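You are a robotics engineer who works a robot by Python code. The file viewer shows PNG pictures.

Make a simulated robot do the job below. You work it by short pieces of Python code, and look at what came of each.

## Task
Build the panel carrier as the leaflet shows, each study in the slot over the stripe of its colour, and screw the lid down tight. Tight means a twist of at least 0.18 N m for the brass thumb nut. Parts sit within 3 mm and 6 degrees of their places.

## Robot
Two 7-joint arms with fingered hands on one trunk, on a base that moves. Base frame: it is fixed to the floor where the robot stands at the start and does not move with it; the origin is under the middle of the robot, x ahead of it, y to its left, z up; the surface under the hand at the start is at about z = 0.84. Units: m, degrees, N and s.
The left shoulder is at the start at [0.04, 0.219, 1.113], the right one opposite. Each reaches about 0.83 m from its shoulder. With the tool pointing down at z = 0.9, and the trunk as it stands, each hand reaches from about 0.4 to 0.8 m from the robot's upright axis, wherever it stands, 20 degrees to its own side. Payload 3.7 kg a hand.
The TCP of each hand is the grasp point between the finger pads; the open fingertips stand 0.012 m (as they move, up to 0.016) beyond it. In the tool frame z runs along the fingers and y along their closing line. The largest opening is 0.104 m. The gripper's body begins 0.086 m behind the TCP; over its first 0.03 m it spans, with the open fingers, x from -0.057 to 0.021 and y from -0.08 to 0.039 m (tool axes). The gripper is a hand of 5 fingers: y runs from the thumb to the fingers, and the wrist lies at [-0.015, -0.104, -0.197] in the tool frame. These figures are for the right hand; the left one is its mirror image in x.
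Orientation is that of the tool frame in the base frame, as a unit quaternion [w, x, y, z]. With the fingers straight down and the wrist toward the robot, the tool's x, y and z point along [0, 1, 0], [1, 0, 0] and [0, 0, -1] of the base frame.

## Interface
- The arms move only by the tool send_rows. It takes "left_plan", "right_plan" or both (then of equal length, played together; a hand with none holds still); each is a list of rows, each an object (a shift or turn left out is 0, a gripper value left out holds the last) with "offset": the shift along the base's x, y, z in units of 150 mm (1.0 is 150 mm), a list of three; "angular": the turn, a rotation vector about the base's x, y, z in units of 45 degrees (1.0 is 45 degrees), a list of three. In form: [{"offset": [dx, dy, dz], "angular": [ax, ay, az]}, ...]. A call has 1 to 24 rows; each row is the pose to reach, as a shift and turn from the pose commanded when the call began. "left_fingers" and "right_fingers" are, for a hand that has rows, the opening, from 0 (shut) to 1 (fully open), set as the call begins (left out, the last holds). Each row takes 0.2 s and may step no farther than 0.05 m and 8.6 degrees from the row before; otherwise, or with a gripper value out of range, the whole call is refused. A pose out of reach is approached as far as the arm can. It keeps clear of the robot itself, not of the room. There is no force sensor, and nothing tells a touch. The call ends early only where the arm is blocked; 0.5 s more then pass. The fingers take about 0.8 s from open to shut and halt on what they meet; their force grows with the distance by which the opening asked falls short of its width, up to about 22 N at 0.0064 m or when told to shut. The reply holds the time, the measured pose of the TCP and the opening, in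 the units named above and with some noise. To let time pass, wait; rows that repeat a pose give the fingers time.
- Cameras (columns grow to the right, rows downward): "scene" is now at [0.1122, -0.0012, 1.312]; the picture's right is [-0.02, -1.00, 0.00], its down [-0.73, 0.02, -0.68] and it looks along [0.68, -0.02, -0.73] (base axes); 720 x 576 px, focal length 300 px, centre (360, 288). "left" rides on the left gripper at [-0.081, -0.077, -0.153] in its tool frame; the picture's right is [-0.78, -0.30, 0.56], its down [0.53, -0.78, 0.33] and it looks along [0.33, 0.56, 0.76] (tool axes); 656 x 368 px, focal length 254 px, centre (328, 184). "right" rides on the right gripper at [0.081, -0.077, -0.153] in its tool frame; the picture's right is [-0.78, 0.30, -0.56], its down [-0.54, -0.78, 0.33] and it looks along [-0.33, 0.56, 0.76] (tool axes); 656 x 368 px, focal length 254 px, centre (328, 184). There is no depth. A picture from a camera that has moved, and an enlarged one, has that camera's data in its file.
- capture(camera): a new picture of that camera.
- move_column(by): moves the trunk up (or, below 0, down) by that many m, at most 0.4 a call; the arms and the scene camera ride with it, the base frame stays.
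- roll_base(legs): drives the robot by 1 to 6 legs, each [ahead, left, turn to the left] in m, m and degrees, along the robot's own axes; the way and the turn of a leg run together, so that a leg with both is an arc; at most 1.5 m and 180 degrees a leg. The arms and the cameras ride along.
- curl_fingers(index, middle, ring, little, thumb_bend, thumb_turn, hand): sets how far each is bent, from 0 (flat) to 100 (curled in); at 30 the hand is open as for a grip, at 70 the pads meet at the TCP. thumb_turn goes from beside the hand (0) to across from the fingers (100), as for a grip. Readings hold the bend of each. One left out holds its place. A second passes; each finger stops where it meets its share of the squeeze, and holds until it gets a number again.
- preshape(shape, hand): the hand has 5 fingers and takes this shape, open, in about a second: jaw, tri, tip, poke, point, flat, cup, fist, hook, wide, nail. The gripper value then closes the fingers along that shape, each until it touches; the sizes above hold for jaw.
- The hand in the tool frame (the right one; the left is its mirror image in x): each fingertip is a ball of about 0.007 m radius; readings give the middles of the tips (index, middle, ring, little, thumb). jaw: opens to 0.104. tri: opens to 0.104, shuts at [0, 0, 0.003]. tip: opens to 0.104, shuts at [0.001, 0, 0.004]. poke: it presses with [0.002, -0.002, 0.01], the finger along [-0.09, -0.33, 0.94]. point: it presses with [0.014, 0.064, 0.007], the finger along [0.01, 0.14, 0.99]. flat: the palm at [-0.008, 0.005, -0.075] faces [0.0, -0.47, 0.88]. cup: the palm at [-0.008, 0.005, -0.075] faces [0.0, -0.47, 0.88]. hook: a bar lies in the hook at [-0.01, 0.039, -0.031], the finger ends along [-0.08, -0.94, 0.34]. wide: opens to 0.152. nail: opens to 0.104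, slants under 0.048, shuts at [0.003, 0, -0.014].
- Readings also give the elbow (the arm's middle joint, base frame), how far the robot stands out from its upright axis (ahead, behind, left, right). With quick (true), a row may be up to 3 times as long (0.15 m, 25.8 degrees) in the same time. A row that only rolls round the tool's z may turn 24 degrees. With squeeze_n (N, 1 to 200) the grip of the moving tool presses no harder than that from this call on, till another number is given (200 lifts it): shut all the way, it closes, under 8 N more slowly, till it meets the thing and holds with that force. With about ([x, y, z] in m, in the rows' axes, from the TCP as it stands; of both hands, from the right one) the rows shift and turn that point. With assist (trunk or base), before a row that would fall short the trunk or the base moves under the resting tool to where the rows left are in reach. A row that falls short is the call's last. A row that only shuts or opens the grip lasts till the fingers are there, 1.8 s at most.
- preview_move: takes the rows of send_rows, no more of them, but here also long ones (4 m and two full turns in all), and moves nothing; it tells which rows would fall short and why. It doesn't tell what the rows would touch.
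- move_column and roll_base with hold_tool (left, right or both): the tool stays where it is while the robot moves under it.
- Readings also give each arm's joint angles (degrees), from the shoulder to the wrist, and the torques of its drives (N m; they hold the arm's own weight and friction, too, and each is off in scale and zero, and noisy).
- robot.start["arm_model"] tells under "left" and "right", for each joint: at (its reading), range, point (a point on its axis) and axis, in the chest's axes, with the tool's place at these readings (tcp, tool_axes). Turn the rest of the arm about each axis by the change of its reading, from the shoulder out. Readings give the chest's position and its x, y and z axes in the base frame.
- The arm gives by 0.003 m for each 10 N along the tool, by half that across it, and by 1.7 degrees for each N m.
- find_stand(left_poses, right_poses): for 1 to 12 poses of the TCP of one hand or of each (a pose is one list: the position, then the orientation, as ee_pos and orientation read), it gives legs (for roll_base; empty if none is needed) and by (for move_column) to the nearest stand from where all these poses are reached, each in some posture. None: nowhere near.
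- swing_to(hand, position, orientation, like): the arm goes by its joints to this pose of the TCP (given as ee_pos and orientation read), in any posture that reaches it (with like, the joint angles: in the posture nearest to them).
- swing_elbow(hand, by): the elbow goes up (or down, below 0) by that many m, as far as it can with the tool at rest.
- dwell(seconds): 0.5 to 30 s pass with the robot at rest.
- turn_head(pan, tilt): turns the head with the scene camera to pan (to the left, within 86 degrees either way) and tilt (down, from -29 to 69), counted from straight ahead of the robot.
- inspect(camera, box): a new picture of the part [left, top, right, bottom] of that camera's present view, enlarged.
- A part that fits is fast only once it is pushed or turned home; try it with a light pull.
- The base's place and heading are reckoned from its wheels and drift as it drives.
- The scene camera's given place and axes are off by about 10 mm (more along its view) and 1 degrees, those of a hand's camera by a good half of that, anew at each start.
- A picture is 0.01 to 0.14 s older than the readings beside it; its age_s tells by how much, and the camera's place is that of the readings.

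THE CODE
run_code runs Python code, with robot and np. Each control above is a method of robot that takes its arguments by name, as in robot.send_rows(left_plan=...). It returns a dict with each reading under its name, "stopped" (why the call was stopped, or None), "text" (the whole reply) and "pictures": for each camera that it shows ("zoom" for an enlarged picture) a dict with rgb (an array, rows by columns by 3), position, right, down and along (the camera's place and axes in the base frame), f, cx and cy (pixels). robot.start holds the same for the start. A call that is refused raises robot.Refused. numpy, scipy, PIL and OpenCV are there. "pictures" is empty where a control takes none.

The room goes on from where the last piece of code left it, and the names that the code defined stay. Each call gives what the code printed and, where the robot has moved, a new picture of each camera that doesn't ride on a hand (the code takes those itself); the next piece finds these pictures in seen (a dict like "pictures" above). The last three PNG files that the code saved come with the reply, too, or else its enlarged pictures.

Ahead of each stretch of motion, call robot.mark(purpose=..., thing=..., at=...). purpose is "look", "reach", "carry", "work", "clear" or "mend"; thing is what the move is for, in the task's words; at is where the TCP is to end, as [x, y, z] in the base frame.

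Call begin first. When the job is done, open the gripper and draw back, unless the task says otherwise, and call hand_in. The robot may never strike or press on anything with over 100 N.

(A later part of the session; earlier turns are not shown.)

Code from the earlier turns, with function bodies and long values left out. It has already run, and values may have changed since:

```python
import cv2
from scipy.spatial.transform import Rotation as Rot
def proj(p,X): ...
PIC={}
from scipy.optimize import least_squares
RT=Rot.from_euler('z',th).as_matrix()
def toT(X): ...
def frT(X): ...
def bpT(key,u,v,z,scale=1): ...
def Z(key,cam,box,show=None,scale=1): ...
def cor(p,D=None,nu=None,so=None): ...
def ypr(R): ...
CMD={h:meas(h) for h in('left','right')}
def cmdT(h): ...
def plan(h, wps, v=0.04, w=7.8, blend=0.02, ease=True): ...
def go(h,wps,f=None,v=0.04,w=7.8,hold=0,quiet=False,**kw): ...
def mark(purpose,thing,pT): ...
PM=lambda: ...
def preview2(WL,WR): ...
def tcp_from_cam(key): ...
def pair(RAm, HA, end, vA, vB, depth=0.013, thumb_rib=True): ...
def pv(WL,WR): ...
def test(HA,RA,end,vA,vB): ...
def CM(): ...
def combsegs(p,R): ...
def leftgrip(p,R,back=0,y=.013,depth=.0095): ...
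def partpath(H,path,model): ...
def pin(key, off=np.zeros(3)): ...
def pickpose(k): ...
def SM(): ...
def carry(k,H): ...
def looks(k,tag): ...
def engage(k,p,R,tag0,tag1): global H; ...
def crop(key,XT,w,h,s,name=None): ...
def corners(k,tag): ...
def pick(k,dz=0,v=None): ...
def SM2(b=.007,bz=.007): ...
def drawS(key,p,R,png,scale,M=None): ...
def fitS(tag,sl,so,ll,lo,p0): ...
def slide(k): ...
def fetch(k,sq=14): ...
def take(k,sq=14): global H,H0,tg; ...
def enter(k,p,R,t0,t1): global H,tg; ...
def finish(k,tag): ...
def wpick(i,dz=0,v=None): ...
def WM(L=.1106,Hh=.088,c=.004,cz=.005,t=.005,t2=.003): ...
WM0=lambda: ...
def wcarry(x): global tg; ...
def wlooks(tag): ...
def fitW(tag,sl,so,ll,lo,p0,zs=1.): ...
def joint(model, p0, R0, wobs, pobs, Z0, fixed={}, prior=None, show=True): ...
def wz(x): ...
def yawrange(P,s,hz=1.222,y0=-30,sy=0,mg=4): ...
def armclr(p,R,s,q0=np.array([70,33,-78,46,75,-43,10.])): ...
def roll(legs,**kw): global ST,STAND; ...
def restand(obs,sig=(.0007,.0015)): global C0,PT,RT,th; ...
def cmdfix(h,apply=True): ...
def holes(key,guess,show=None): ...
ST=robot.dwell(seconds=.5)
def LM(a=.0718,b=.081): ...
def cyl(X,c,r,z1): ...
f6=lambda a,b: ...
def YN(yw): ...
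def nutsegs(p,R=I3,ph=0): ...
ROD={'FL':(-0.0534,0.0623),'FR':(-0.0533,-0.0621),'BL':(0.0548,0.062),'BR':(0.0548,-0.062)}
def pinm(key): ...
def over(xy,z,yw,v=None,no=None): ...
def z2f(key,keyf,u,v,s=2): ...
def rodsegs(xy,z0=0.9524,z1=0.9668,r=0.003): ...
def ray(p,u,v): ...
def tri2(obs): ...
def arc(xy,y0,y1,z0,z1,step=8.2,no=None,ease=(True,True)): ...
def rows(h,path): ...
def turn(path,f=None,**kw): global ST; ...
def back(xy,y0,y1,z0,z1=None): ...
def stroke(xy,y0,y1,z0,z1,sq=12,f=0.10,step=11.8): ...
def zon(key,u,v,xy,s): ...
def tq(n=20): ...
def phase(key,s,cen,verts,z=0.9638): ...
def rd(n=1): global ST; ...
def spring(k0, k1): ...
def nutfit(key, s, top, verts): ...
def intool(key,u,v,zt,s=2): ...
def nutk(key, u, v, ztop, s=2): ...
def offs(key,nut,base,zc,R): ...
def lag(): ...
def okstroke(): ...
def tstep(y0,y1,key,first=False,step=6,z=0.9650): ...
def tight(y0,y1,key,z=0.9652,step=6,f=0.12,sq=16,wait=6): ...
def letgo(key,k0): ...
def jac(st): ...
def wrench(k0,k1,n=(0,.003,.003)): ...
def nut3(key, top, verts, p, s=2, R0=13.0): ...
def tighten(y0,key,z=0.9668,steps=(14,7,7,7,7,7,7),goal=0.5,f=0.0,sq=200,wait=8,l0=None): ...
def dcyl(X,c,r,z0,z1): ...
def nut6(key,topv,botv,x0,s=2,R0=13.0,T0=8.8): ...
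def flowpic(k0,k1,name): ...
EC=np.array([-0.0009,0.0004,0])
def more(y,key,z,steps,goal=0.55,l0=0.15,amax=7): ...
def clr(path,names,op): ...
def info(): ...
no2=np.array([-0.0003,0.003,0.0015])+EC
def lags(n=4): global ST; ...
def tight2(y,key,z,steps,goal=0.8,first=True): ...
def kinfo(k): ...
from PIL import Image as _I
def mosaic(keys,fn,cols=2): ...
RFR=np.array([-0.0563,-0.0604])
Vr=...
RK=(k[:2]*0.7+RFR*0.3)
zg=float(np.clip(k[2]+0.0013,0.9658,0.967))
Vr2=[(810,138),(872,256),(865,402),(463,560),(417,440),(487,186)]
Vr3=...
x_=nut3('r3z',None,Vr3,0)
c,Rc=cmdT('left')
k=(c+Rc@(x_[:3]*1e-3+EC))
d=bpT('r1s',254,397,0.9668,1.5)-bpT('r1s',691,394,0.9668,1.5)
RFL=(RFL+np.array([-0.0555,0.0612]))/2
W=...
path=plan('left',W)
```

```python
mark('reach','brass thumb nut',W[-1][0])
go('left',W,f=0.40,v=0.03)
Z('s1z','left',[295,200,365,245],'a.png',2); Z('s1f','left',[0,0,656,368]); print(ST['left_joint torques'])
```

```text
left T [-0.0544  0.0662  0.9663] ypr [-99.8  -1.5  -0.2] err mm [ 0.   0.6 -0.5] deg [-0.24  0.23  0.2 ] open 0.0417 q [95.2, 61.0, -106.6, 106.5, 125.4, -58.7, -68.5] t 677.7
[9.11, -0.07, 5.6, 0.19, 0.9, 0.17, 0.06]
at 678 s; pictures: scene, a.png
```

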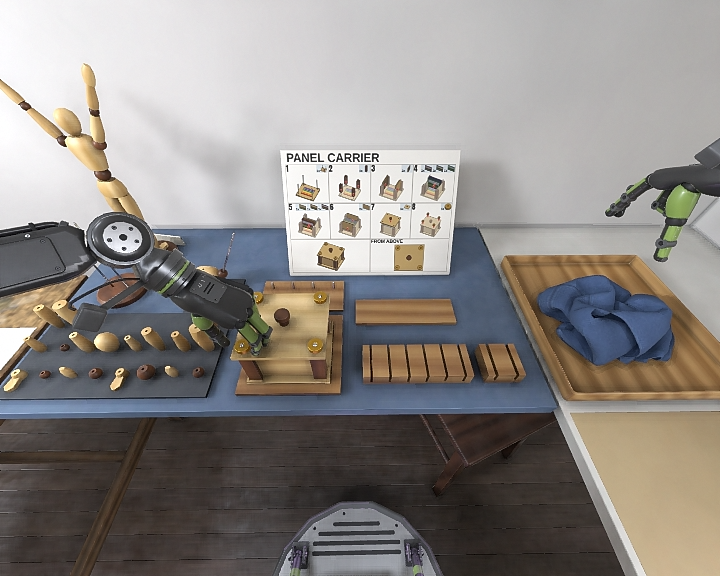

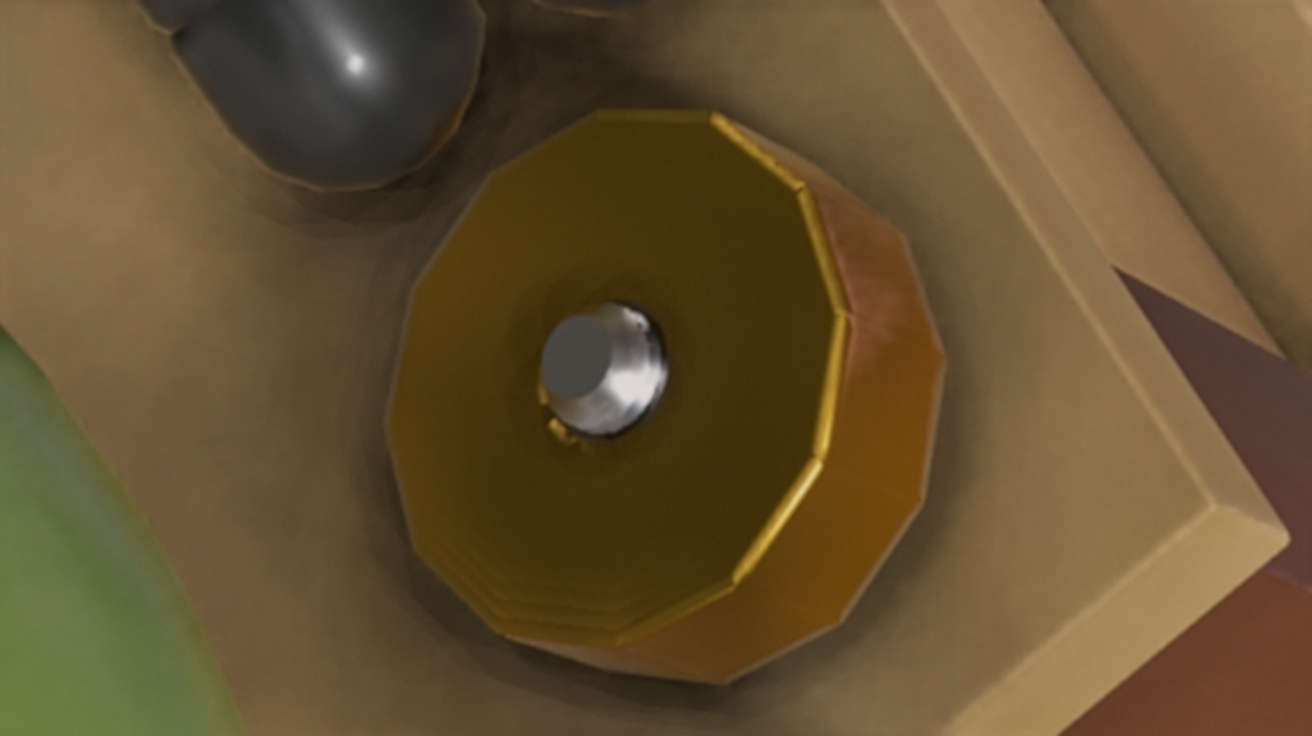

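```python
Vs=[(716,112),(808,183),(849,315),(824,460),(739,586),(621,646),(503,636),(416,551),(386,428),(412,292),(490,177),(598,111)]
print(nutfit('s1z',2,(576,356),Vs)); x_=nut3('s1z',None,Vs,0)
c,Rc=cmdT('left'); k=(c+Rc@(x_[:3]*1e-3+EC)); print('cmd',k)
RK=(k[:2]*0.7+RFL*0.3); zg=float(np.clip(k[2]+0.0013,0.9658,0.967)); print(RK,zg)
mark('work','brass thumb nut',over(RK,zg,-130,no=no2)[0])
def tight3(y,key,z,steps,goal=0.8,first=True,i0=0):
    keys=[]
    for i,d in enumerate(steps):
        P=arc(RK,y,y-d,z,z,step=4.1,no=no2,ease=(False,False))
        if first and i==0:
            w=over(RK,z,y,no=no2); turn([(frT(w[0]),RT@w[1])]*7+P+[P[-1]],f=0.0,squeeze_n=200)
        else: turn(P+[P[-1]])
        y-=d
        t=np.array(ST['left_fingertips'])*1000; l,e=lag(); a=t[0,1]-t[1,1]; gap=(t[0,1]+t[1,1])/2-t[4,1]
        print('   yaw',y,'lag %.2f'%l,'asym %.1f gap %.1f thumb x %.1f'%(a,gap,t[4,0]),'tq',ST['left_joint torques'],ST['left_bend'])
        kk=key+'_%d'%(i+i0); Z(kk+'z','left',[295,200,365,245]); keys.append(kk+'z')
        if l>=goal or abs(a)>7 or gap<25 or np.hypot(e[0],e[1])>3.6: break
    Z(key+'f','left',[0,0,656,368])
    return y,keys
y,keys=tight3(-100,'s2',zg,(8,8,8),goal=0.85)
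mosaic((['s1z']+keys+keys)[:4],'a.png')
```

```text
out 2.78 mm phase 2.2 R 13.15 rms 0.09
s1z tool xyz [-1.07  1.87  0.68] phase 2.2 rms 0.07 cmd-ish z 0.9663 bend [54.0, 54.0, 95.0, 96.0, 54.0, 100.0]
cmd [-0.0567  0.0637  0.9662]
[-0.0566  0.0633] 0.967
left T [-0.0522  0.0664  0.9663] ypr [-107.7   -1.3   -0.3] err mm [ 2.1  0.2 -0.7] deg [0.03 0.32 0.3 ] open 0.017 q [94.6, 58.3, -106.2, 103.3, 127.7, -63.7, -76.2] t 680.0
   yaw -108 lag 0.30 asym 3.2 gap 30.6 thumb x -2.7 tq [10.58, 0.42, 5.8, 0.62, 1.36, -0.66, 0.16] [61.0, 64.0, 100.0, 100.0, 65.0, 100.0]
left T [-0.052   0.0658  0.9665] ypr [-115.5   -1.3   -0.1] err mm [ 2.  -0.  -0.5] deg [-0.02  0.14  0.49] open 0.0165 q [93.6, 55.8, -104.9, 100.4, 128.8, -69.0, -82.7] t 680.8
   yaw -116 lag 0.49 asym 2.3 gap 31.4 thumb x -1.7 tq [10.44, 0.78, 5.71, 0.45, 1.49, -1.26, 0.13] [61.0, 64.0, 100.0, 100.0, 65.0, 100.0]
left T [-0.0519  0.0634  0.9655] ypr [-123.5   -1.4   -0.1] err mm [ 1.7 -2.1 -1.5] deg [-0.11  0.22  0.53] open 0.0171 q [92.7, 53.1, -103.7, 97.5, 129.4, -74.2, -88.9] t 681.5
   yaw -124 lag 0.53 asym 2.3 gap 31.0 thumb x -2.2 tq [10.35, 0.91, 5.21, 0.5, 1.13, -1.15, 0.06] [61.0, 64.0, 100.0, 100.0, 64.0, 100.0]
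at 682 s; pictures: scene, a.png
```

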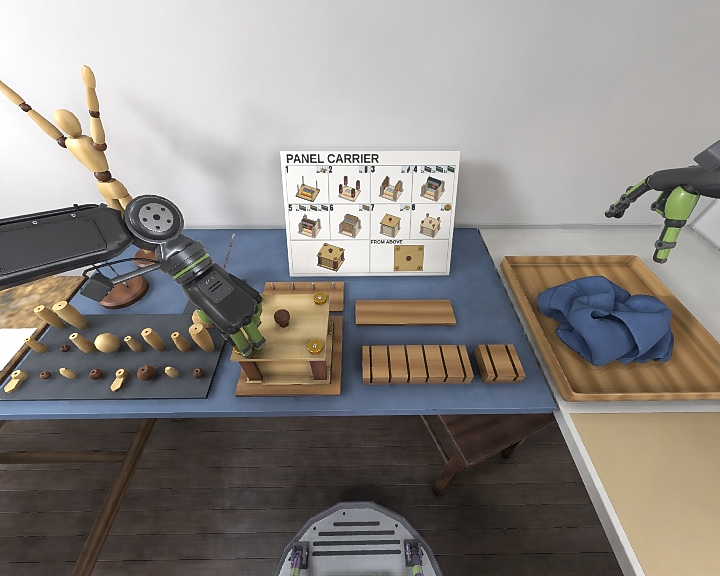

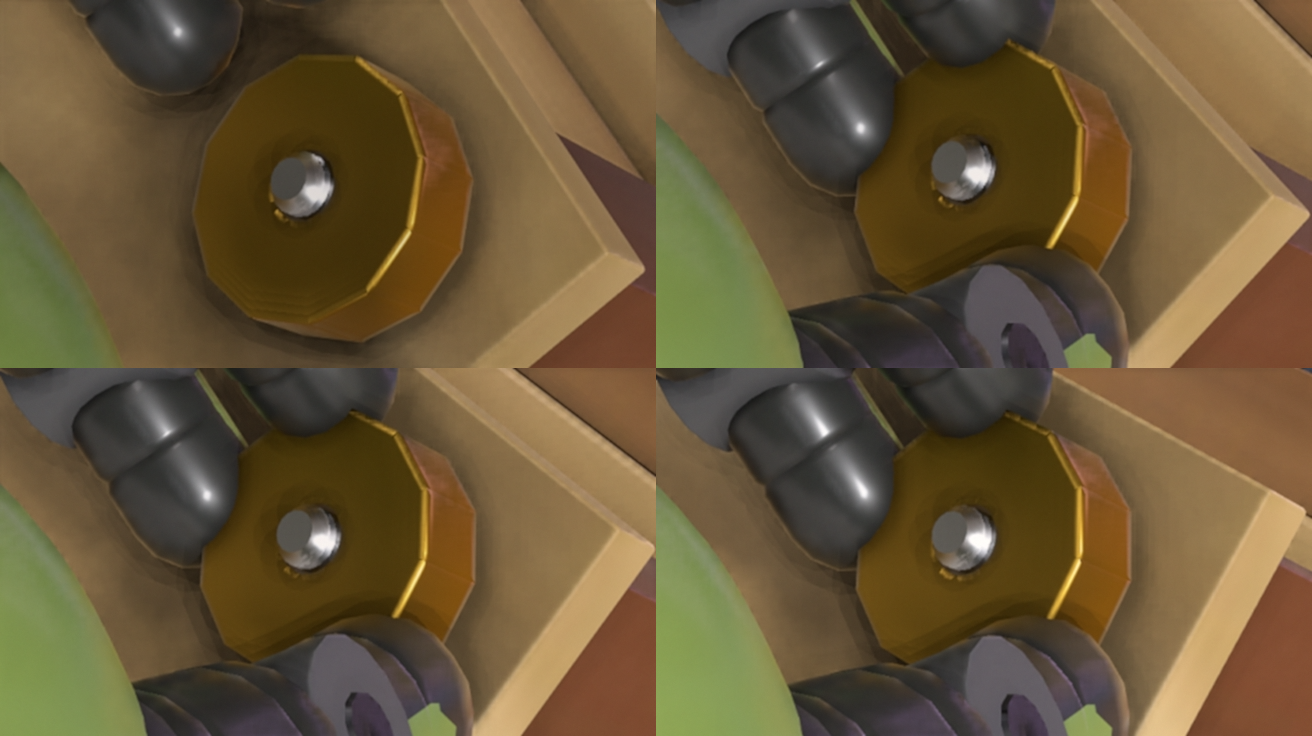

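```python
y,keys=tight3(y,'s2',zg,(8,8,8,8),goal=0.95,first=False,i0=3)
mosaic((keys+keys+keys+keys)[:4],'a.png')
```

```text
left T [-0.0515  0.0629  0.9654] ypr [-131.4   -1.6   -0.1] err mm [ 1.8 -2.1 -1.6] deg [-0.19  0.32  0.57] open 0.0172 q [93.0, 50.0, -104.5, 94.7, 130.3, -78.6, -95.5] t 682.4
   yaw -132 lag 0.57 asym 3.3 gap 30.5 thumb x -2.2 tq [11.25, 0.51, 5.54, -0.14, 0.73, -0.75, 0.0] [61.0, 64.0, 100.0, 100.0, 64.0, 100.0]
left T [-0.0509  0.0638  0.9651] ypr [-139.2   -1.6   -0.2] err mm [ 2.3 -0.7 -1.9] deg [-0.1   0.47  0.76] open 0.0173 q [92.4, 47.4, -103.7, 92.4, 129.9, -83.4, -101.0] t 683.2
   yaw -140 lag 0.76 asym 3.3 gap 31.4 thumb x -0.2 tq [11.16, 0.94, 5.09, 0.53, 0.79, -1.46, 0.04] [60.0, 64.0, 100.0, 100.0, 64.0, 100.0]
left T [-0.0541  0.0612  0.968 ] ypr [-148.2   -1.7   -0.2] err mm [-1.1 -2.9  1. ] deg [-0.08  0.52 -0.23] open 0.0071 q [92.0, 44.5, -103.0, 90.7, 129.1, -88.4, -106.7] t 684.3
   yaw -148 lag -0.23 asym 2.8 gap 5.6 thumb x 6.5 tq [12.44, 2.05, 4.69, -2.31, -1.38, -0.81, 0.11] [65.0, 68.0, 100.0, 100.0, 73.0, 100.0]
at 684 s; pictures: scene, a.png
```

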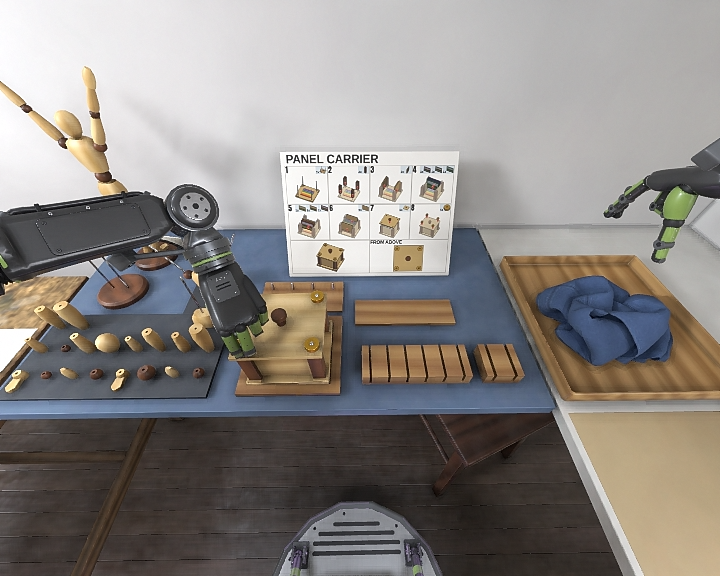

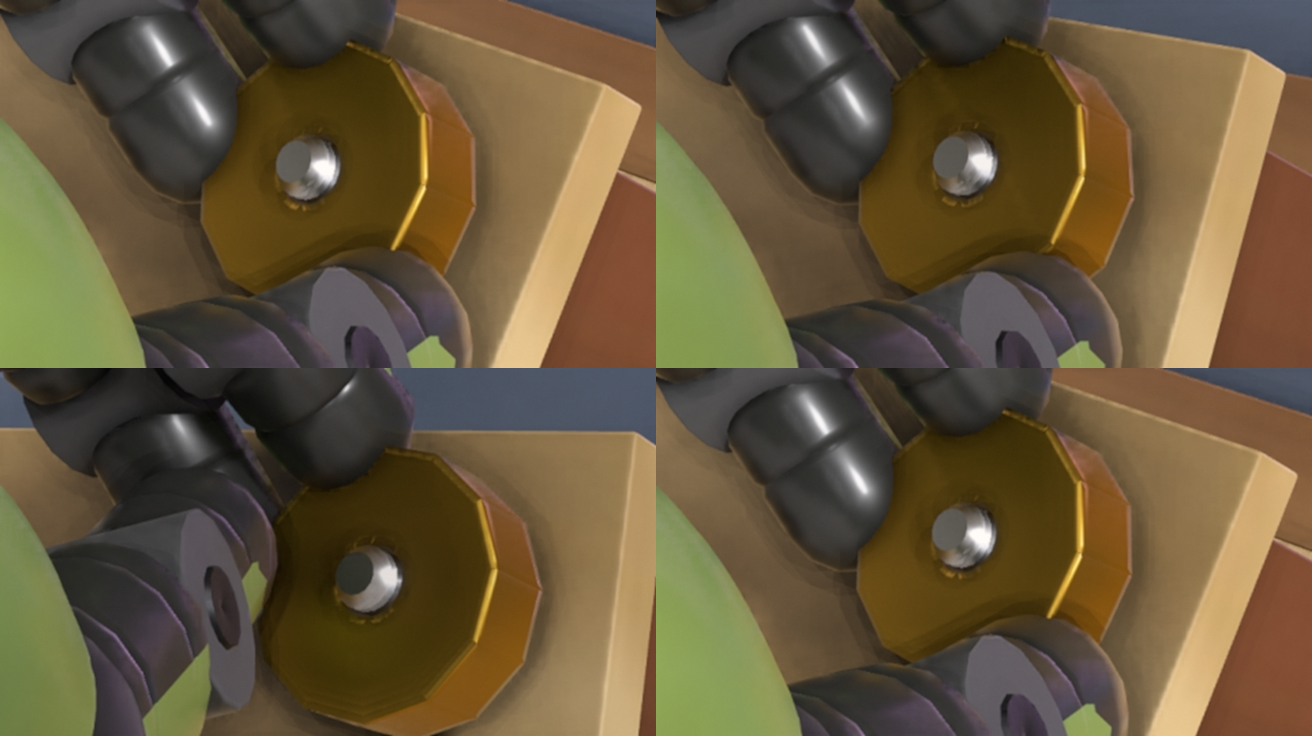

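```python
Z('s3s','scene',[200,280,380,424],'c.png',1.5)
print(ST['left_fingertips'])
mark('mend','brass thumb nut',cmdT('left')[0])
turn([CMD['left']],f=0.40); print(ST['left_joint torques'],ST['left_fingertips'])
Z('s4z','left',[295,200,365,245],'a.png',2); Z('s4f','left',[0,0,656,368])
Z('s4s','scene',[200,280,380,424],'b.png',1.5)
```

```text
[[-0.0083, 0.0129, 0.004], [0.0077, 0.0101, 0.0023], [0.0249, -0.005, -0.0648], [0.036, -0.0051, -0.0703], [0.0065, 0.0059, -0.0037]]
left T [-0.0523  0.0639  0.9668] ypr [-147.8   -1.4   -0.3] err mm [ 0.7 -0.2 -0.2] deg [0.2  0.31 0.17] open 0.0425 q [92.0, 44.6, -103.1, 90.6, 128.7, -88.4, -106.6] t 685.8
[11.77, 1.14, 5.46, 0.05, 0.86, -0.33, 0.13] [[-0.0103, 0.028, 0.0046], [0.0089, 0.0283, 0.0042], [0.0252, -0.0075, -0.0543], [0.0364, -0.0082, -0.0622], [0.0004, -0.0299, 0.0023]]
at 686 s; pictures: scene, c.png, a.png, b.png
```

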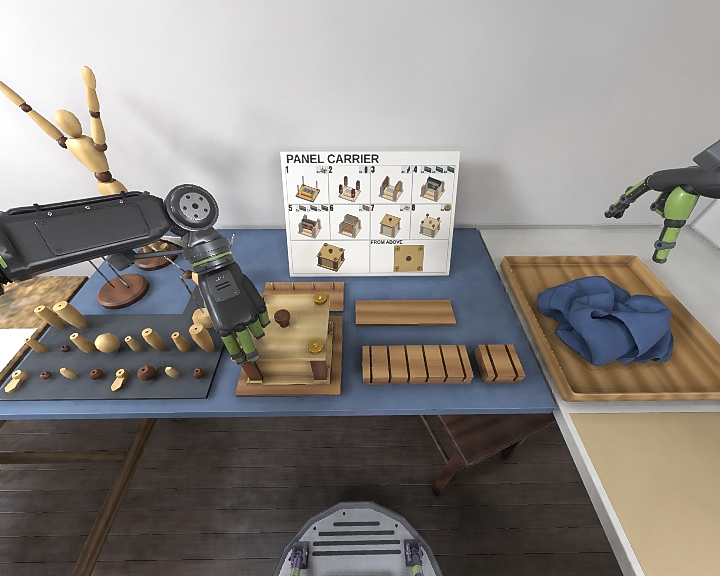

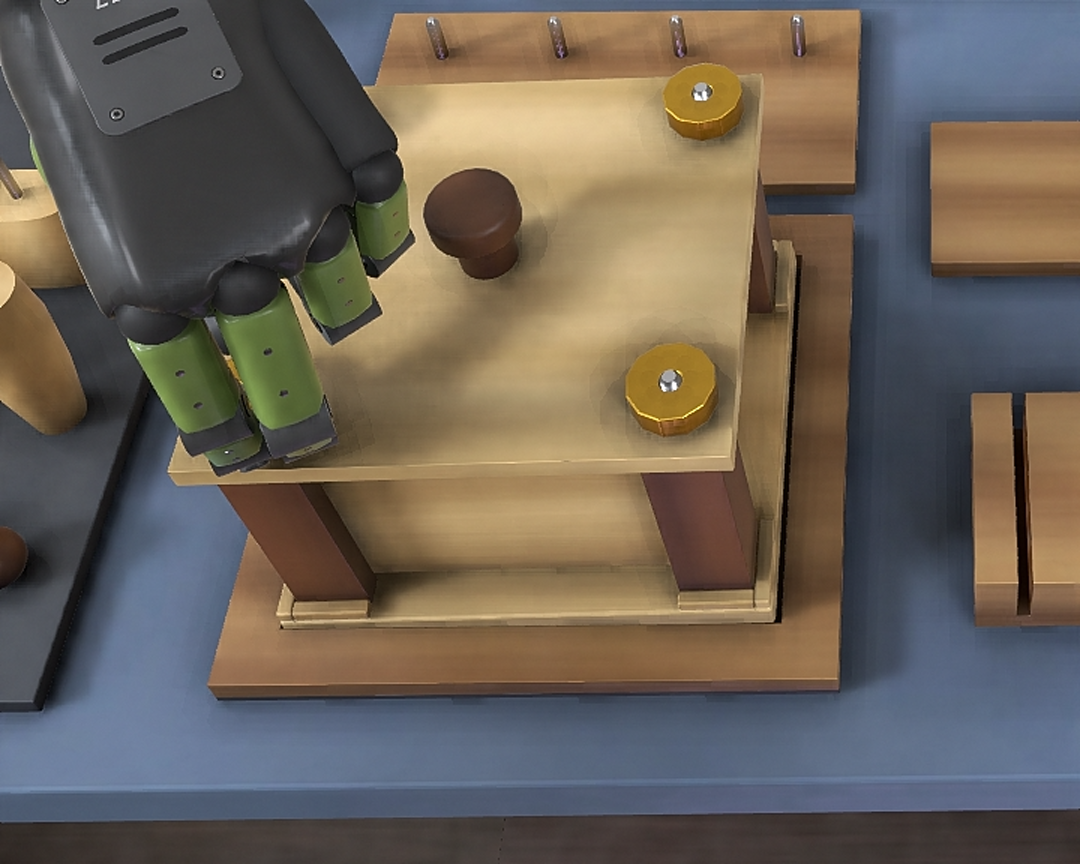

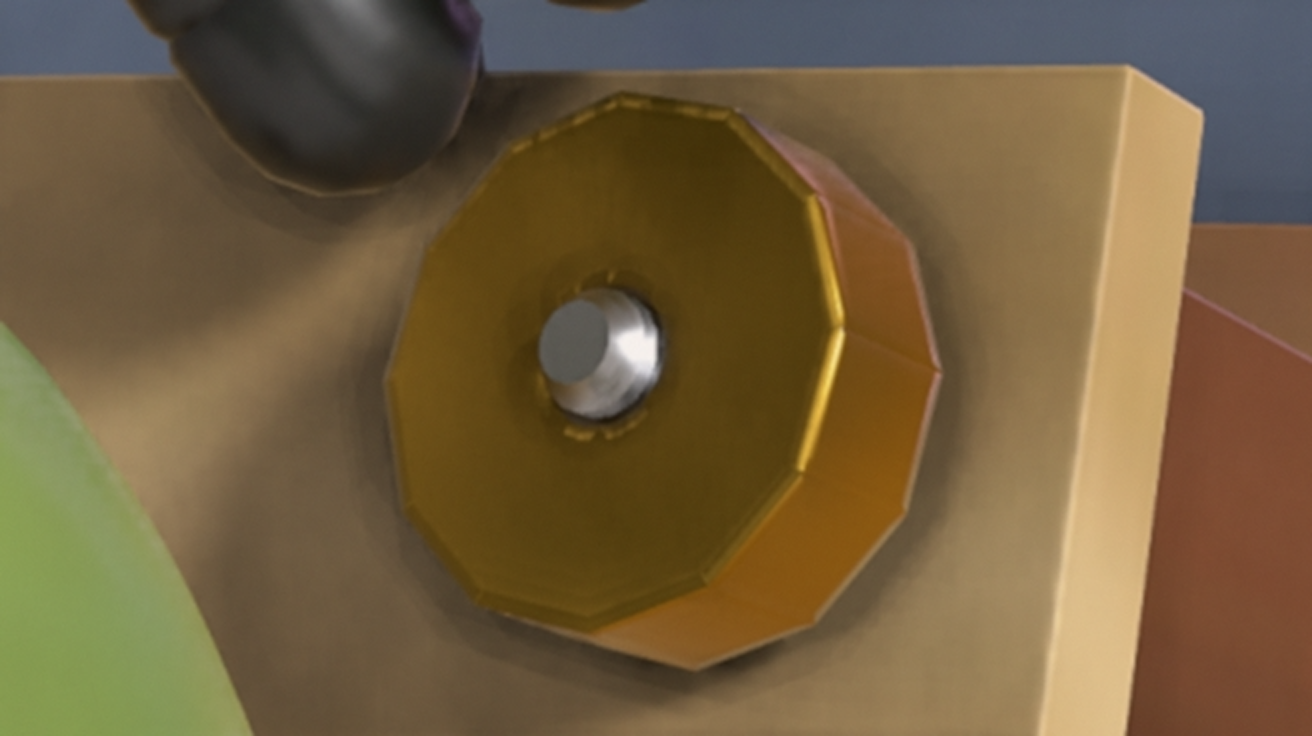

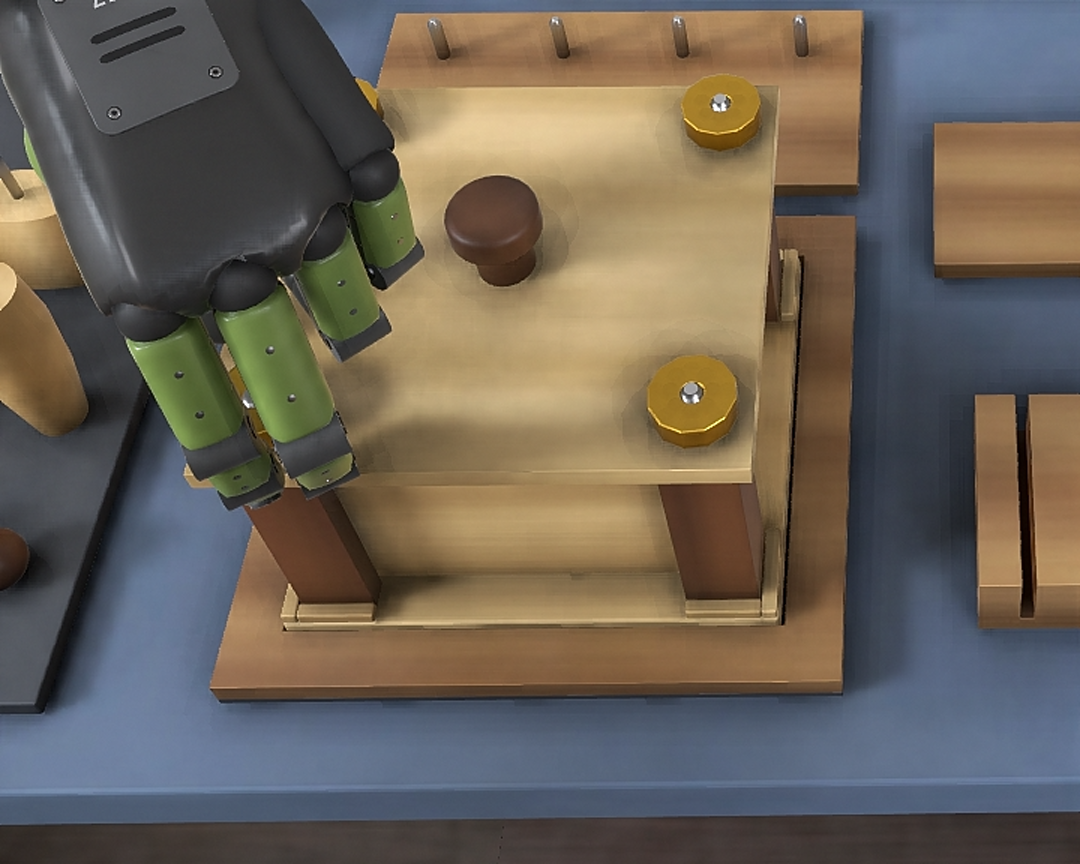

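```python
from scipy.spatial import ConvexHull
def silfit(key,X0,ztop=0.9642,win=None,vis=None):
    P_=PIC[key]; C_=cor(P_); rgb=P_['rgb'].astype(float)
    S=(rgb.max(2)-rgb[...,2])/(rgb.max(2)+1e-6); S=S*(rgb[...,1]>0.42*rgb[...,0])
    u0=proj(C_,frT((X0[0],X0[1],ztop-0.003))); 
    up=4; Sb=cv2.resize(S.astype('float32'),None,fx=up,fy=up,interpolation=cv2.INTER_CUBIC)
    m=(Sb>0.70).astype('uint8'); m=cv2.morphologyEx(m,cv2.MORPH_CLOSE,np.ones((9,9),'uint8'))
    cs,_=cv2.findContours(m,cv2.RETR_EXTERNAL,cv2.CHAIN_APPROX_NONE)
    cs=[c[:,0,:].astype(float) for c in cs if len(c)>300]
    c=min(cs,key=lambda c:np.linalg.norm((c.mean(0)+.5)/up-u0)); pts=(c[::4]+.5)/up
    def f(x):
        a=np.radians(x[2]+30*np.arange(12)); V=np.c_[x[0]*1e-3+np.cos(a)*x[3]*1e-3,x[1]*1e-3+np.sin(a)*x[3]*1e-3,0*a+ztop]
        U=np.r_[proj(C_,frT(V)),proj(C_,frT(V-[0,0,x[4]*1e-3]))]; H=ConvexHull(U).equations
        return (pts@H[:,:2].T+H[:,2]).max(1)
    cc=bpT(key,*pts.mean(0),ztop-0.004,1)
    sc=0.4 if P_['cam']=='scene' else 1.0
    b=min((least_squares(f,[cc[0]*1e3,cc[1]*1e3,ph,13,8.5],loss='cauchy',f_scale=sc) for ph in(0,7,15,22)),key=lambda r:r.cost)
    return np.r_[b.x[:2],b.x[2]%30,b.x[3:],np.median(np.abs(b.fun))].round(2)
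sk=[k for k in PIC if PIC[k]['cam']=='scene' and PIC[k]['st']['time']>398]
print([(k,PIC[k]['st']['time']) for k in sk])
for k in ['n1s','b4s','b12s','b16s','b17s','r1s','s4s']:
    out=[]
    for nm in('BR','FL','FR'):
        try: out.append((nm,silfit(k,ROD[nm]).tolist()))
        except Exception as e: out.append((nm,'x'))
    print(k,PIC[k]['st']['time'],out)
```

```text
Traceback (most recent call last):
  File "code342", line 19, in <module>
    sk=[k for k in PIC if PIC[k]['cam']=='scene' and PIC[k]['st']['time']>398]
                                                     ~~~~~~~~~~~~^^^^^^^^
KeyError: 'time'
at 686 s; pictures: none, as the robot has not moved
```

```python
sk=[k for k in PIC if PIC[k].get('cam')=='scene' and PIC[k].get('st',{}).get('time',0)>398]
print([(k,PIC[k]['st']['time']) for k in sk])
for k in ['n1s','b4s','b12s','b16s','b17s','r1s','s4s']:
    out=[]
    for nm in('BR','FL','FR'):
        try: out.append((nm,silfit(k,ROD[nm]).tolist()))
        except Exception as e: out.append((nm,'x'))
    print(k,PIC[k]['st']['time'],out)
```

```text
[('t5s', 398.8), ('t6s', 400.1), ('p0s', 403.1), ('p2s', 410.5), ('p3s', 411.8), ('p10s', 455.8), ('p11s', 459.8), ('p12s', 461.3), ('p13s', 462.6), ('p14s', 463.9), ('p15s', 467.0), ('p16s', 470.2), ('p17s', 472.8), ('q0s', 487.4), ('q1s', 488.7), ('q3s', 497.5), ('q4s', 499.0), ('q15s', 564.1), ('q17s', 571.7), ('q17s2', 571.7), ('q18s', 577.0), ('q19s', 578.4), ('n1s', 584.4), ('b1s', 591.2), ('b1t', 591.2), ('b2t', 592.6), ('b3t', 593.9), ('b4t', 599.2), ('b4s', 599.2), ('b9s', 643.5), ('b12s', 655.3), ('b13s', 656.4), ('b16s', 664.5), ('b17s', 665.8), ('r1s', 669.2), ('s3s', 684.3), ('s4s', 685.8)]
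n1s 584.4 [('BR', [52.91, -61.63, 25.58, 12.41, 8.9, 0.16]), ('FL', [-54.94, 63.11, 27.62, 12.35, 9.36, 0.33]), ('FR', [-55.26, -60.95, 19.85, 12.36, 9.8, 0.21])]
b4s 599.2 [('BR', [53.07, -60.84, 26.44, 12.35, 8.76, 0.12]), ('FL', [-55.24, 63.49, 28.23, 12.5, 9.05, 0.31]), ('FR', [-55.15, -60.69, 20.83, 12.33, 9.48, 0.2])]
b12s 655.3 [('BR', [52.46, -60.86, 0.52, 12.26, 9.01, 0.15]), ('FL', [-55.86, 63.35, 0.61, 12.52, 9.06, 0.27]), ('FR', [-55.79, -60.78, 22.83, 12.31, 9.45, 0.24])]
b16s 664.5 [('BR', [52.44, -60.88, 0.03, 12.22, 9.1, 0.15]), ('FL', [-55.7, 63.39, 0.86, 12.36, 10.22, 0.34]), ('FR', [-55.76, -60.79, 22.84, 12.24, 9.74, 0.23])]
b17s 665.8 [('BR', [52.53, -60.93, 29.82, 12.28, 9.01, 0.16]), ('FL', [-55.76, 63.35, 0.49, 12.48, 9.28, 0.29]), ('FR', [-55.76, -60.88, 23.48, 12.33, 9.43, 0.24])]
r1s 669.2 [('BR', [-55.74, -61.07, 22.28, 12.32, 9.34, 0.26]), ('FL', [-55.85, 63.12, 29.63, 12.33, 9.88, 0.4]), ('FR', [-55.74, -61.07, 22.28, 12.32, 9.34, 0.26])]
s4s 685.8 [('BR', [52.72, -61.15, 29.74, 12.29, 8.96, 0.16]), ('FL', [12.06, 52.64, 13.67, -0.68, 41.96, 0.4]), ('FR', [-55.54, -61.07, 21.43, 12.27, 9.6, 0.18])]
at 686 s; pictures: none, as the robot has not moved
```

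```python
def hyaw(k):
    q=PIC[k]['st']['left_orientation']; return ypr(RT.T@Rot.from_quat([q[1],q[2],q[3],q[0]]).as_matrix())[0]
def row(k):
    st=PIC[k]['st']; p=toT(st['left_ee_pos'])
    try: r=silfit(k,p[:2])
    except Exception as e: r=np.full(6,np.nan)
    print(k,st['time'],'yaw %.2f'%hyaw(k),'phase',r[2],'inhand %.1f'%((r[2]-hyaw(k))%30),'R',r[3],'res',r[5],'op',st['left_opening'],st['left_joint torques'][3:])
for k in PIC:
    if k.endswith('z') and PIC[k].get('cam')=='left' and PIC[k]['st'].get('time',0)>390 and k[0] in 'tpqbrs' and PIC[k]['st']['left_ee_pos'][2]<0.97 and PIC[k]['st']['left_ee_pos'][2]>0.95: row(k)
```

```text
t0z 393.1 yaw -54.70 phase 2.57 inhand 27.3 R 13.01 res 0.41 op 0.0393 [-0.59, -0.05, 0.59, 0.11]
t1z 394.4 yaw -54.70 phase 2.34 inhand 27.0 R 13.1 res 0.54 op 0.0179 [-1.31, -0.03, 0.7, -0.01]
t2z 395.4 yaw -54.85 phase 3.12 inhand 28.0 R 12.85 res 1.76 op 0.0181 [-1.31, -0.32, 1.34, 0.1]
t3z 397.0 yaw -74.42 phase 1.0 inhand 15.4 R 12.71 res 6.0 op 0.018 [0.77, 0.55, 0.11, 0.06]
t4z 398.0 yaw -86.18 phase 25.24 inhand 21.4 R 11.79 res 7.48 op 0.0179 [0.33, 0.74, -0.34, -0.02]
t5z 398.8 yaw -94.04 phase 18.53 inhand 22.6 R 11.64 res 6.71 op 0.0171 [-0.18, 0.27, 0.3, -0.17]
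p4z 413.0 yaw 60.23 phase 3.78 inhand 3.6 R 9.99 res 11.82 op 0.0179 [0.59, 0.32, -0.24, -0.02]
p5z 416.8 yaw -69.77 phase 1.95 inhand 11.7 R 13.01 res 1.94 op 0.0192 [0.68, 0.11, 0.25, 0.02]
p6z 420.7 yaw 160.02 phase 22.66 inhand 12.6 R 12.48 res 4.28 op 0.0196 [-0.87, -0.13, -0.97, 0.05]
p7z 431.1 yaw 160.50 phase 10.17 inhand 29.7 R 12.67 res 3.47 op 0.0186 [-1.51, -0.79, -1.6, 0.18]
p8z 441.4 yaw 159.86 phase 22.73 inhand 12.9 R 12.48 res 2.88 op 0.0153 [-0.9, -0.27, -1.13, 0.13]
p9z 451.4 yaw 160.34 phase 18.79 inhand 8.4 R 12.67 res 3.47 op 0.0145 [-1.76, -1.5, -1.44, 0.26]
p10z 455.8 yaw -19.98 phase 14.08 inhand 4.1 R 12.97 res 0.58 op 0.0411 [0.61, -0.75, 0.3, 0.12]
p11z 459.8 yaw -79.61 phase 21.19 inhand 10.8 R 12.82 res 2.22 op 0.0161 [-0.11, 0.22, 0.23, -0.02]
p12z 461.3 yaw -99.79 phase 0.2 inhand 10.0 R 9.95 res 13.49 op 0.012 [-0.12, 0.17, -0.01, 0.03]
p13z 462.6 yaw -119.77 phase 23.51 inhand 23.3 R 8.59 res 14.15 op 0.0119 [-0.32, 0.29, 0.73, -0.09]
p14z 463.9 yaw -134.95 phase 27.55 inhand 12.5 R -9.71 res 14.8 op 0.0106 [0.51, 1.63, 3.37, -0.24]
p15z 467.0 yaw -134.81 phase 28.8 inhand 13.6 R 12.84 res 0.93 op 0.0435 [-0.27, 0.58, -0.27, 0.07]
p16z 470.2 yaw -54.95 phase 28.44 inhand 23.4 R 12.98 res 0.33 op 0.0437 [0.61, 0.0, 0.79, 0.05]
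p17z 472.8 yaw -78.70 phase 28.97 inhand 17.7 R 12.96 res 0.78 op 0.0177 [1.14, 0.87, -0.74, 0.1]
p18z 474.1 yaw -78.81 phase 29.0 inhand 17.8 R 12.98 res 0.58 op 0.0396 [-0.06, 0.32, 0.67, 0.1]
p19z 477.3 yaw -118.96 phase 25.12 inhand 24.1 R 12.81 res 16.48 op 0.0165 [1.04, 1.25, -1.01, 0.11]
p20z 478.6 yaw -119.07 phase 26.23 inhand 25.3 R 12.93 res 0.5 op 0.0393 [0.01, 0.82, 0.1, 0.11]
p21z 482.4 yaw -139.35 phase 25.86 inhand 15.2 R 12.74 res 3.01 op 0.0178 [-0.09, 0.74, -1.73, 0.06]
p22z 483.7 yaw -139.82 phase 25.94 inhand 15.8 R 12.79 res 0.73 op 0.0392 [0.32, 0.89, -0.2, 0.09]
q5z 500.2 yaw 66.45 phase 24.26 inhand 17.8 R 12.15 res 10.24 op 0.017 [-0.58, -0.2, -0.31, 0.05]
q6z 505.5 yaw 165.93 phase 11.6 inhand 25.7 R -3.26 res 2.94 op 0.0182 [-0.86, -0.52, -1.51, 0.21]
q7z 510.8 yaw 60.00 phase 10.79 inhand 10.8 R 12.98 res 4.95 op 0.0408 [-0.1, -0.41, -1.04, 0.11]
q8z 516.4 yaw 160.18 phase 11.87 inhand 1.7 R 10.85 res 18.27 op 0.0202 [-0.73, -0.14, -1.39, 0.11]
q9z 527.9 yaw 160.02 phase 11.37 inhand 1.4 R 12.32 res 17.05 op 0.0204 [-1.11, 0.21, -1.58, 0.13]
q10z 539.2 yaw 159.86 phase 0.03 inhand 20.2 R 11.56 res 6.84 op 0.0154 [-0.81, 0.53, -0.79, 0.08]
q11z 544.7 yaw -9.68 phase 29.63 inhand 9.3 R 12.6 res 1.16 op 0.0404 [0.34, -0.78, -0.23, 0.06]
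q12z 547.9 yaw -79.87 phase 24.89 inhand 14.8 R 12.81 res 3.19 op 0.0226 [-0.12, 0.45, -0.04, 0.04]
q13z 553.6 yaw -140.55 phase 0.64 inhand 21.2 R 13.05 res 5.81 op 0.0191 [0.51, 0.84, -1.98, 0.17]
q14z 554.9 yaw -140.58 phase 0.08 inhand 20.7 R 12.94 res 0.51 op 0.0362 [-0.04, 0.84, -0.11, 0.08]
q15z 564.1 yaw 143.29 phase 25.11 inhand 1.8 R 12.3 res 4.19 op 0.0159 [0.48, 1.09, -1.43, 0.09]
q16z 567.4 yaw 111.32 phase 19.7 inhand 28.4 R 13.15 res 4.2 op 0.0162 [-0.5, 0.33, -1.1, -0.01]
q17z 571.7 yaw -69.63 phase 20.07 inhand 29.7 R 12.92 res 0.4 op 0.0409 [-0.58, -0.12, 1.06, 0.07]
q18z 577.0 yaw -102.65 phase 3.17 inhand 15.8 R 12.78 res 8.97 op 0.0178 [0.41, 0.83, -0.09, 0.06]
q19z 578.4 yaw -116.08 phase 19.89 inhand 16.0 R 12.64 res 5.42 op 0.0168 [0.82, 1.15, -0.8, 0.01]
q20z 579.7 yaw -117.00 phase 20.02 inhand 17.0 R 12.6 res 0.83 op 0.0389 [0.01, 0.65, 0.35, 0.08]
b3z 593.9 yaw 80.32 phase 24.26 inhand 3.9 R 12.75 res 4.09 op 0.0214 [-0.97, -0.32, -0.42, 0.07]
b4z 599.2 yaw -175.16 phase 13.75 inhand 8.9 R 12.74 res 4.63 op 0.0211 [-1.54, -0.48, -1.13, 0.11]
b5z 609.9 yaw -175.00 phase 28.42 inhand 23.4 R 12.93 res 4.43 op 0.0197 [-1.06, 0.68, -0.88, 0.02]
b6z 620.4 yaw -174.91 phase 24.44 inhand 19.3 R 13.0 res 2.24 op 0.0197 [-0.76, 0.22, -0.52, 0.11]
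b7z 630.9 yaw -174.90 phase 11.65 inhand 6.6 R 11.79 res 8.86 op 0.0149 [-1.13, 0.09, -0.94, 0.08]
b8z 635.3 yaw 50.00 phase 9.09 inhand 19.1 R 12.3 res 11.54 op 0.0421 [-0.58, -0.85, -0.58, 0.04]
b9z 643.5 yaw -130.01 phase 16.54 inhand 26.5 R 12.75 res 3.57 op 0.0186 [-0.53, 0.87, 0.17, 0.04]
b10z 646.8 yaw -174.65 phase 22.04 inhand 16.7 R 12.81 res 4.06 op 0.0173 [-0.99, -0.26, -0.74, 0.11]
b11z 649.2 yaw -119.77 phase 22.91 inhand 22.7 R 12.96 res 0.58 op 0.0418 [-0.33, 0.81, -0.14, 0.1]
b12z 655.3 yaw -160.29 phase 27.36 inhand 7.6 R 12.74 res 4.05 op 0.0178 [-0.65, 0.16, -2.02, 0.09]
b13z 656.4 yaw -170.61 phase 20.09 inhand 10.7 R 12.88 res 2.12 op 0.0179 [-0.89, -0.24, -2.08, 0.0]
b14z 657.8 yaw -171.02 phase 20.7 inhand 11.7 R 12.71 res 1.04 op 0.0384 [-0.68, 0.54, -0.81, 0.09]
b15z 659.1 yaw -134.70 phase 20.18 inhand 4.9 R 12.87 res 0.96 op 0.0384 [-0.73, 0.92, -0.59, 0.05]
b16z 664.5 yaw -163.58 phase 20.39 inhand 4.0 R 12.7 res 9.09 op 0.0164 [-1.22, -0.53, -2.17, 0.07]
b17z 665.8 yaw -163.83 phase 19.91 inhand 3.7 R 12.92 res 1.29 op 0.0387 [-0.31, 0.61, -0.7, 0.1]
r1z 669.2 yaw -90.00 phase 22.64 inhand 22.6 R 12.89 res 0.63 op 0.0394 [-0.31, 0.27, 0.82, 0.1]
r2z 673.7 yaw -118.27 phase 21.02 inhand 19.3 R 12.98 res 9.29 op 0.0148 [0.98, 1.12, -0.81, 0.01]
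r3z 675.2 yaw -118.85 phase 21.31 inhand 20.2 R 12.89 res 0.67 op 0.0383 [0.06, 0.75, 0.32, 0.09]
s1z 677.7 yaw -99.79 phase 2.04 inhand 11.8 R 12.69 res 1.29 op 0.0417 [0.19, 0.9, 0.17, 0.06]
s2_0z 680.0 yaw -107.70 phase 0.92 inhand 18.6 R 12.89 res 4.71 op 0.017 [0.62, 1.36, -0.66, 0.16]
s2_1z 680.8 yaw -115.51 phase 24.5 inhand 20.0 R 12.98 res 6.4 op 0.0165 [0.45, 1.49, -1.26, 0.13]
s2_2z 681.5 yaw -123.47 phase 17.94 inhand 21.4 R 13.03 res 6.4 op 0.0171 [0.5, 1.13, -1.15, 0.06]
s2_3z 682.4 yaw -131.43 phase 11.13 inhand 22.6 R 13.03 res 5.72 op 0.0172 [-0.14, 0.73, -0.75, 0.0]
s2_4z 683.2 yaw -139.24 phase 6.79 inhand 26.0 R 12.73 res 3.89 op 0.0173 [0.53, 0.79, -1.46, 0.04]
s2_5z 684.3 yaw -148.23 phase 7.22 inhand 5.4 R 12.89 res 1.37 op 0.0071 [-2.31, -1.38, -0.81, 0.11]
s4z 685.8 yaw -147.83 phase 7.25 inhand 5.1 R 12.95 res 0.87 op 0.0425 [0.05, 0.86, -0.33, 0.13]
at 686 s; pictures: none, as the robot has not moved
```

```python
for k in sk:
    C_=cor(PIC[k]); out=[]
    for nm in('BR','FL','FR','BL'):
        u=proj(C_,frT((ROD[nm][0],ROD[nm][1],0.962)))
        if 45<u[0]<675 and 45<u[1]<531:
            try:
                r=silfit(k,ROD[nm])
                if np.hypot(r[0]-ROD[nm][0]*1e3,r[1]-ROD[nm][1]*1e3)<6 and 12<r[3]<13.3: out.append((nm,float(r[2]),float(r[5])))
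            except Exception as e: pass
    print(k,PIC[k]['st']['time'],out)
mosaic(['t2z','t3z','t4z','t5z'],'a.png'); print([k for k in PIC if k.startswith('t6')])
```

```text
t5s 398.8 [('BR', 19.02, 3.96)]
t6s 400.1 [('BR', 19.2, 0.28)]
p0s 403.1 [('BR', 18.43, 0.22)]
p2s 410.5 []
p3s 411.8 []
p10s 455.8 [('FL', 14.12, 0.5)]
p11s 459.8 []
p12s 461.3 []
p13s 462.6 []
p14s 463.9 []
p15s 467.0 [('BR', 21.89, 0.17)]
p16s 470.2 [('FL', 28.05, 0.66)]
p17s 472.8 [('FL', 28.44, 2.35)]
q0s 487.4 [('BR', 22.46, 0.16)]
q1s 488.7 [('BR', 22.13, 0.15)]
q3s 497.5 []
q4s 499.0 []
q15s 564.1 [('FL', 27.55, 0.4)]
q17s 571.7 [('FR', 19.68, 0.46)]
q17s2 571.7 []
q18s 577.0 [('FR', 2.39, 3.64)]
q19s 578.4 []
n1s 584.4 [('BR', 25.58, 0.16), ('FL', 27.62, 0.33), ('FR', 19.85, 0.21)]
b1s 591.2 []
b1t 591.2 []
b2t 592.6 []
b3t 593.9 [('BL', 23.09, 1.26)]
b4t 599.2 []
b4s 599.2 [('BR', 26.44, 0.12), ('FL', 28.23, 0.31), ('FR', 20.83, 0.2)]
b9s 643.5 []
b12s 655.3 [('BR', 0.52, 0.15), ('FL', 0.61, 0.27), ('FR', 22.83, 0.24)]
b13s 656.4 []
b16s 664.5 [('BR', 0.03, 0.15), ('FL', 0.86, 0.34), ('FR', 22.84, 0.23)]
b17s 665.8 [('BR', 29.82, 0.16), ('FL', 0.49, 0.29), ('FR', 23.48, 0.24)]
r1s 669.2 [('FL', 29.63, 0.4), ('FR', 22.28, 0.26)]
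s3s 684.3 []
s4s 685.8 [('BR', 29.74, 0.16), ('FR', 21.43, 0.18)]
['t6f', 't6s']
at 686 s; pictures: a.png
```

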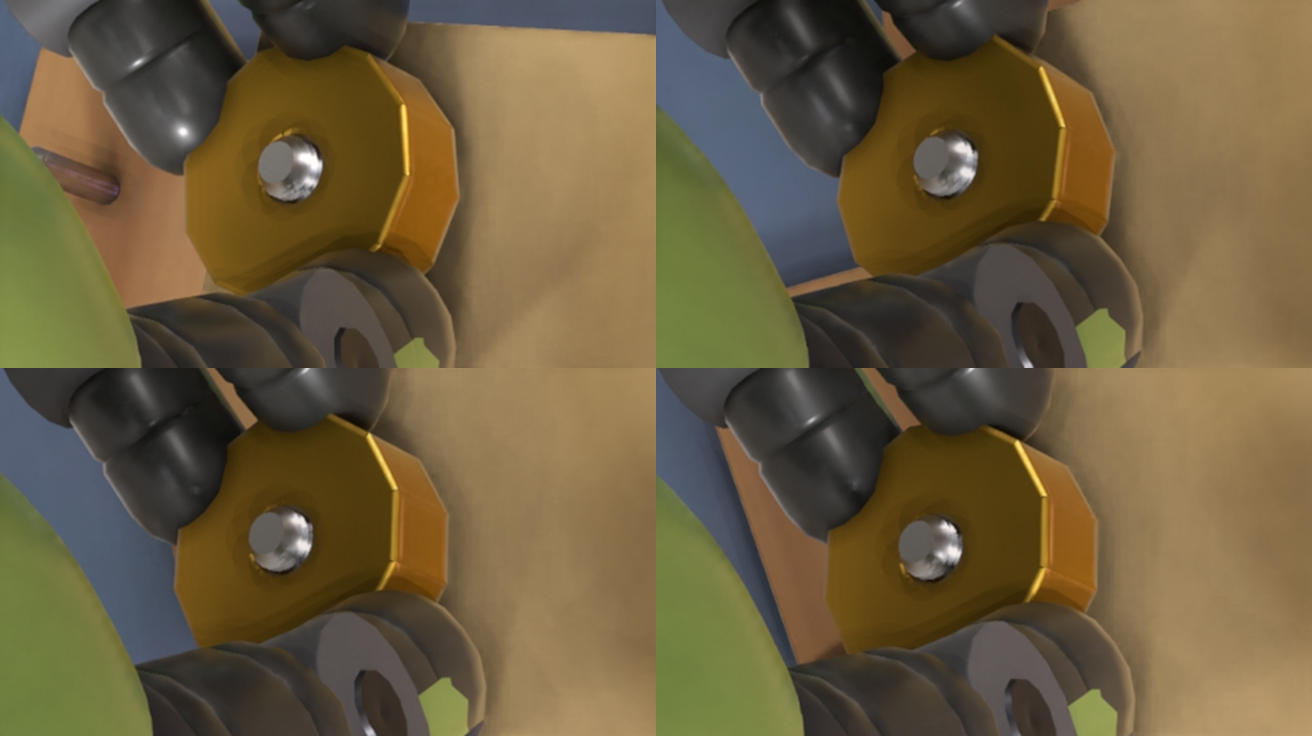

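```python
def ortho(key,n=300,half=13.5):
    st=PIC[key]['st']; r=silfit(key,toT(st['left_ee_pos'])[:2]); C_=cor(PIC[key])
    g=(np.arange(n)+.5)/n*2*half-half; X,Y=np.meshgrid(g,g)
    Pt=np.c_[(r[0]-Y.ravel())*1e-3,(r[1]-X.ravel())*1e-3,np.full(n*n,0.9642)]
    U=proj(C_,frT(Pt)).reshape(n,n,2).astype('float32')-.5
    im=cv2.remap(PIC[key]['rgb'].astype('float32'),U[...,0],U[...,1],cv2.INTER_LINEAR)
    L=np.log(im[...,:2].mean(2)+1); hp=cv2.GaussianBlur(L,(0,0),1.0)-cv2.GaussianBlur(L,(0,0),6)
    rr=np.hypot(X,Y); m=(rr>5.2)&(rr<11.5)
    return im,np.where(m,np.clip(hp,-.02,.02),0)
ks=['b8z','b11z','b14z','b15z','b17z','r1z','r3z','s1z','s4z']
O={k:ortho(k) for k in ks}
tiles=[np.clip(128+O[k][1]*6000,0,255).astype('uint8') for k in ks]
_I.fromarray(np.vstack([np.hstack(tiles[i:i+3]) for i in(0,3,6)])).save('a.png')
def rc(a,b):
    out=[]
    for ang in range(-180,180):
        M=cv2.getRotationMatrix2D((149.5,149.5),ang,1); A=cv2.warpAffine(O[a][1].astype('float32'),M,(300,300))
        out.append(cv2.matchTemplate(O[b][1].astype('float32'),A[8:-8,8:-8],cv2.TM_CCORR_NORMED).max())
    out=np.array(out); i=np.argsort(-out)[:6]; print(a,b,[(int(j-180),round(float(out[j]),2)) for j in i],'med',np.median(out).round(2))
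for a_,b_ in [('b14z','b15z'),('b15z','b17z'),('b14z','b17z'),('b11z','b15z'),('r1z','r3z'),('s1z','s4z')]: rc(a_,b_)
```

```text
b14z b15z [(0, 0.23), (-6, 0.23), (-26, 0.23), (-7, 0.23), (-27, 0.23), (-28, 0.23)] med 0.09
b15z b17z [(-28, 0.33), (-27, 0.33), (-29, 0.33), (-30, 0.33), (-26, 0.33), (-31, 0.33)] med 0.11
b14z b17z [(-3, 0.37), (-4, 0.37), (0, 0.37), (-2, 0.37), (-1, 0.37), (-5, 0.37)] med 0.05
b11z b15z [(-15, 0.61), (-14, 0.61), (-16, 0.61), (-17, 0.61), (-13, 0.6), (-18, 0.6)] med 0.18
r1z r3z [(-31, 0.76), (-30, 0.76), (-32, 0.75), (-29, 0.75), (-28, 0.73), (-33, 0.73)] med 0.16
s1z s4z [(-48, 0.42), (-52, 0.42), (-53, 0.42), (-49, 0.42), (-51, 0.42), (-50, 0.42)] med 0.11
at 686 s; pictures: a.png
```

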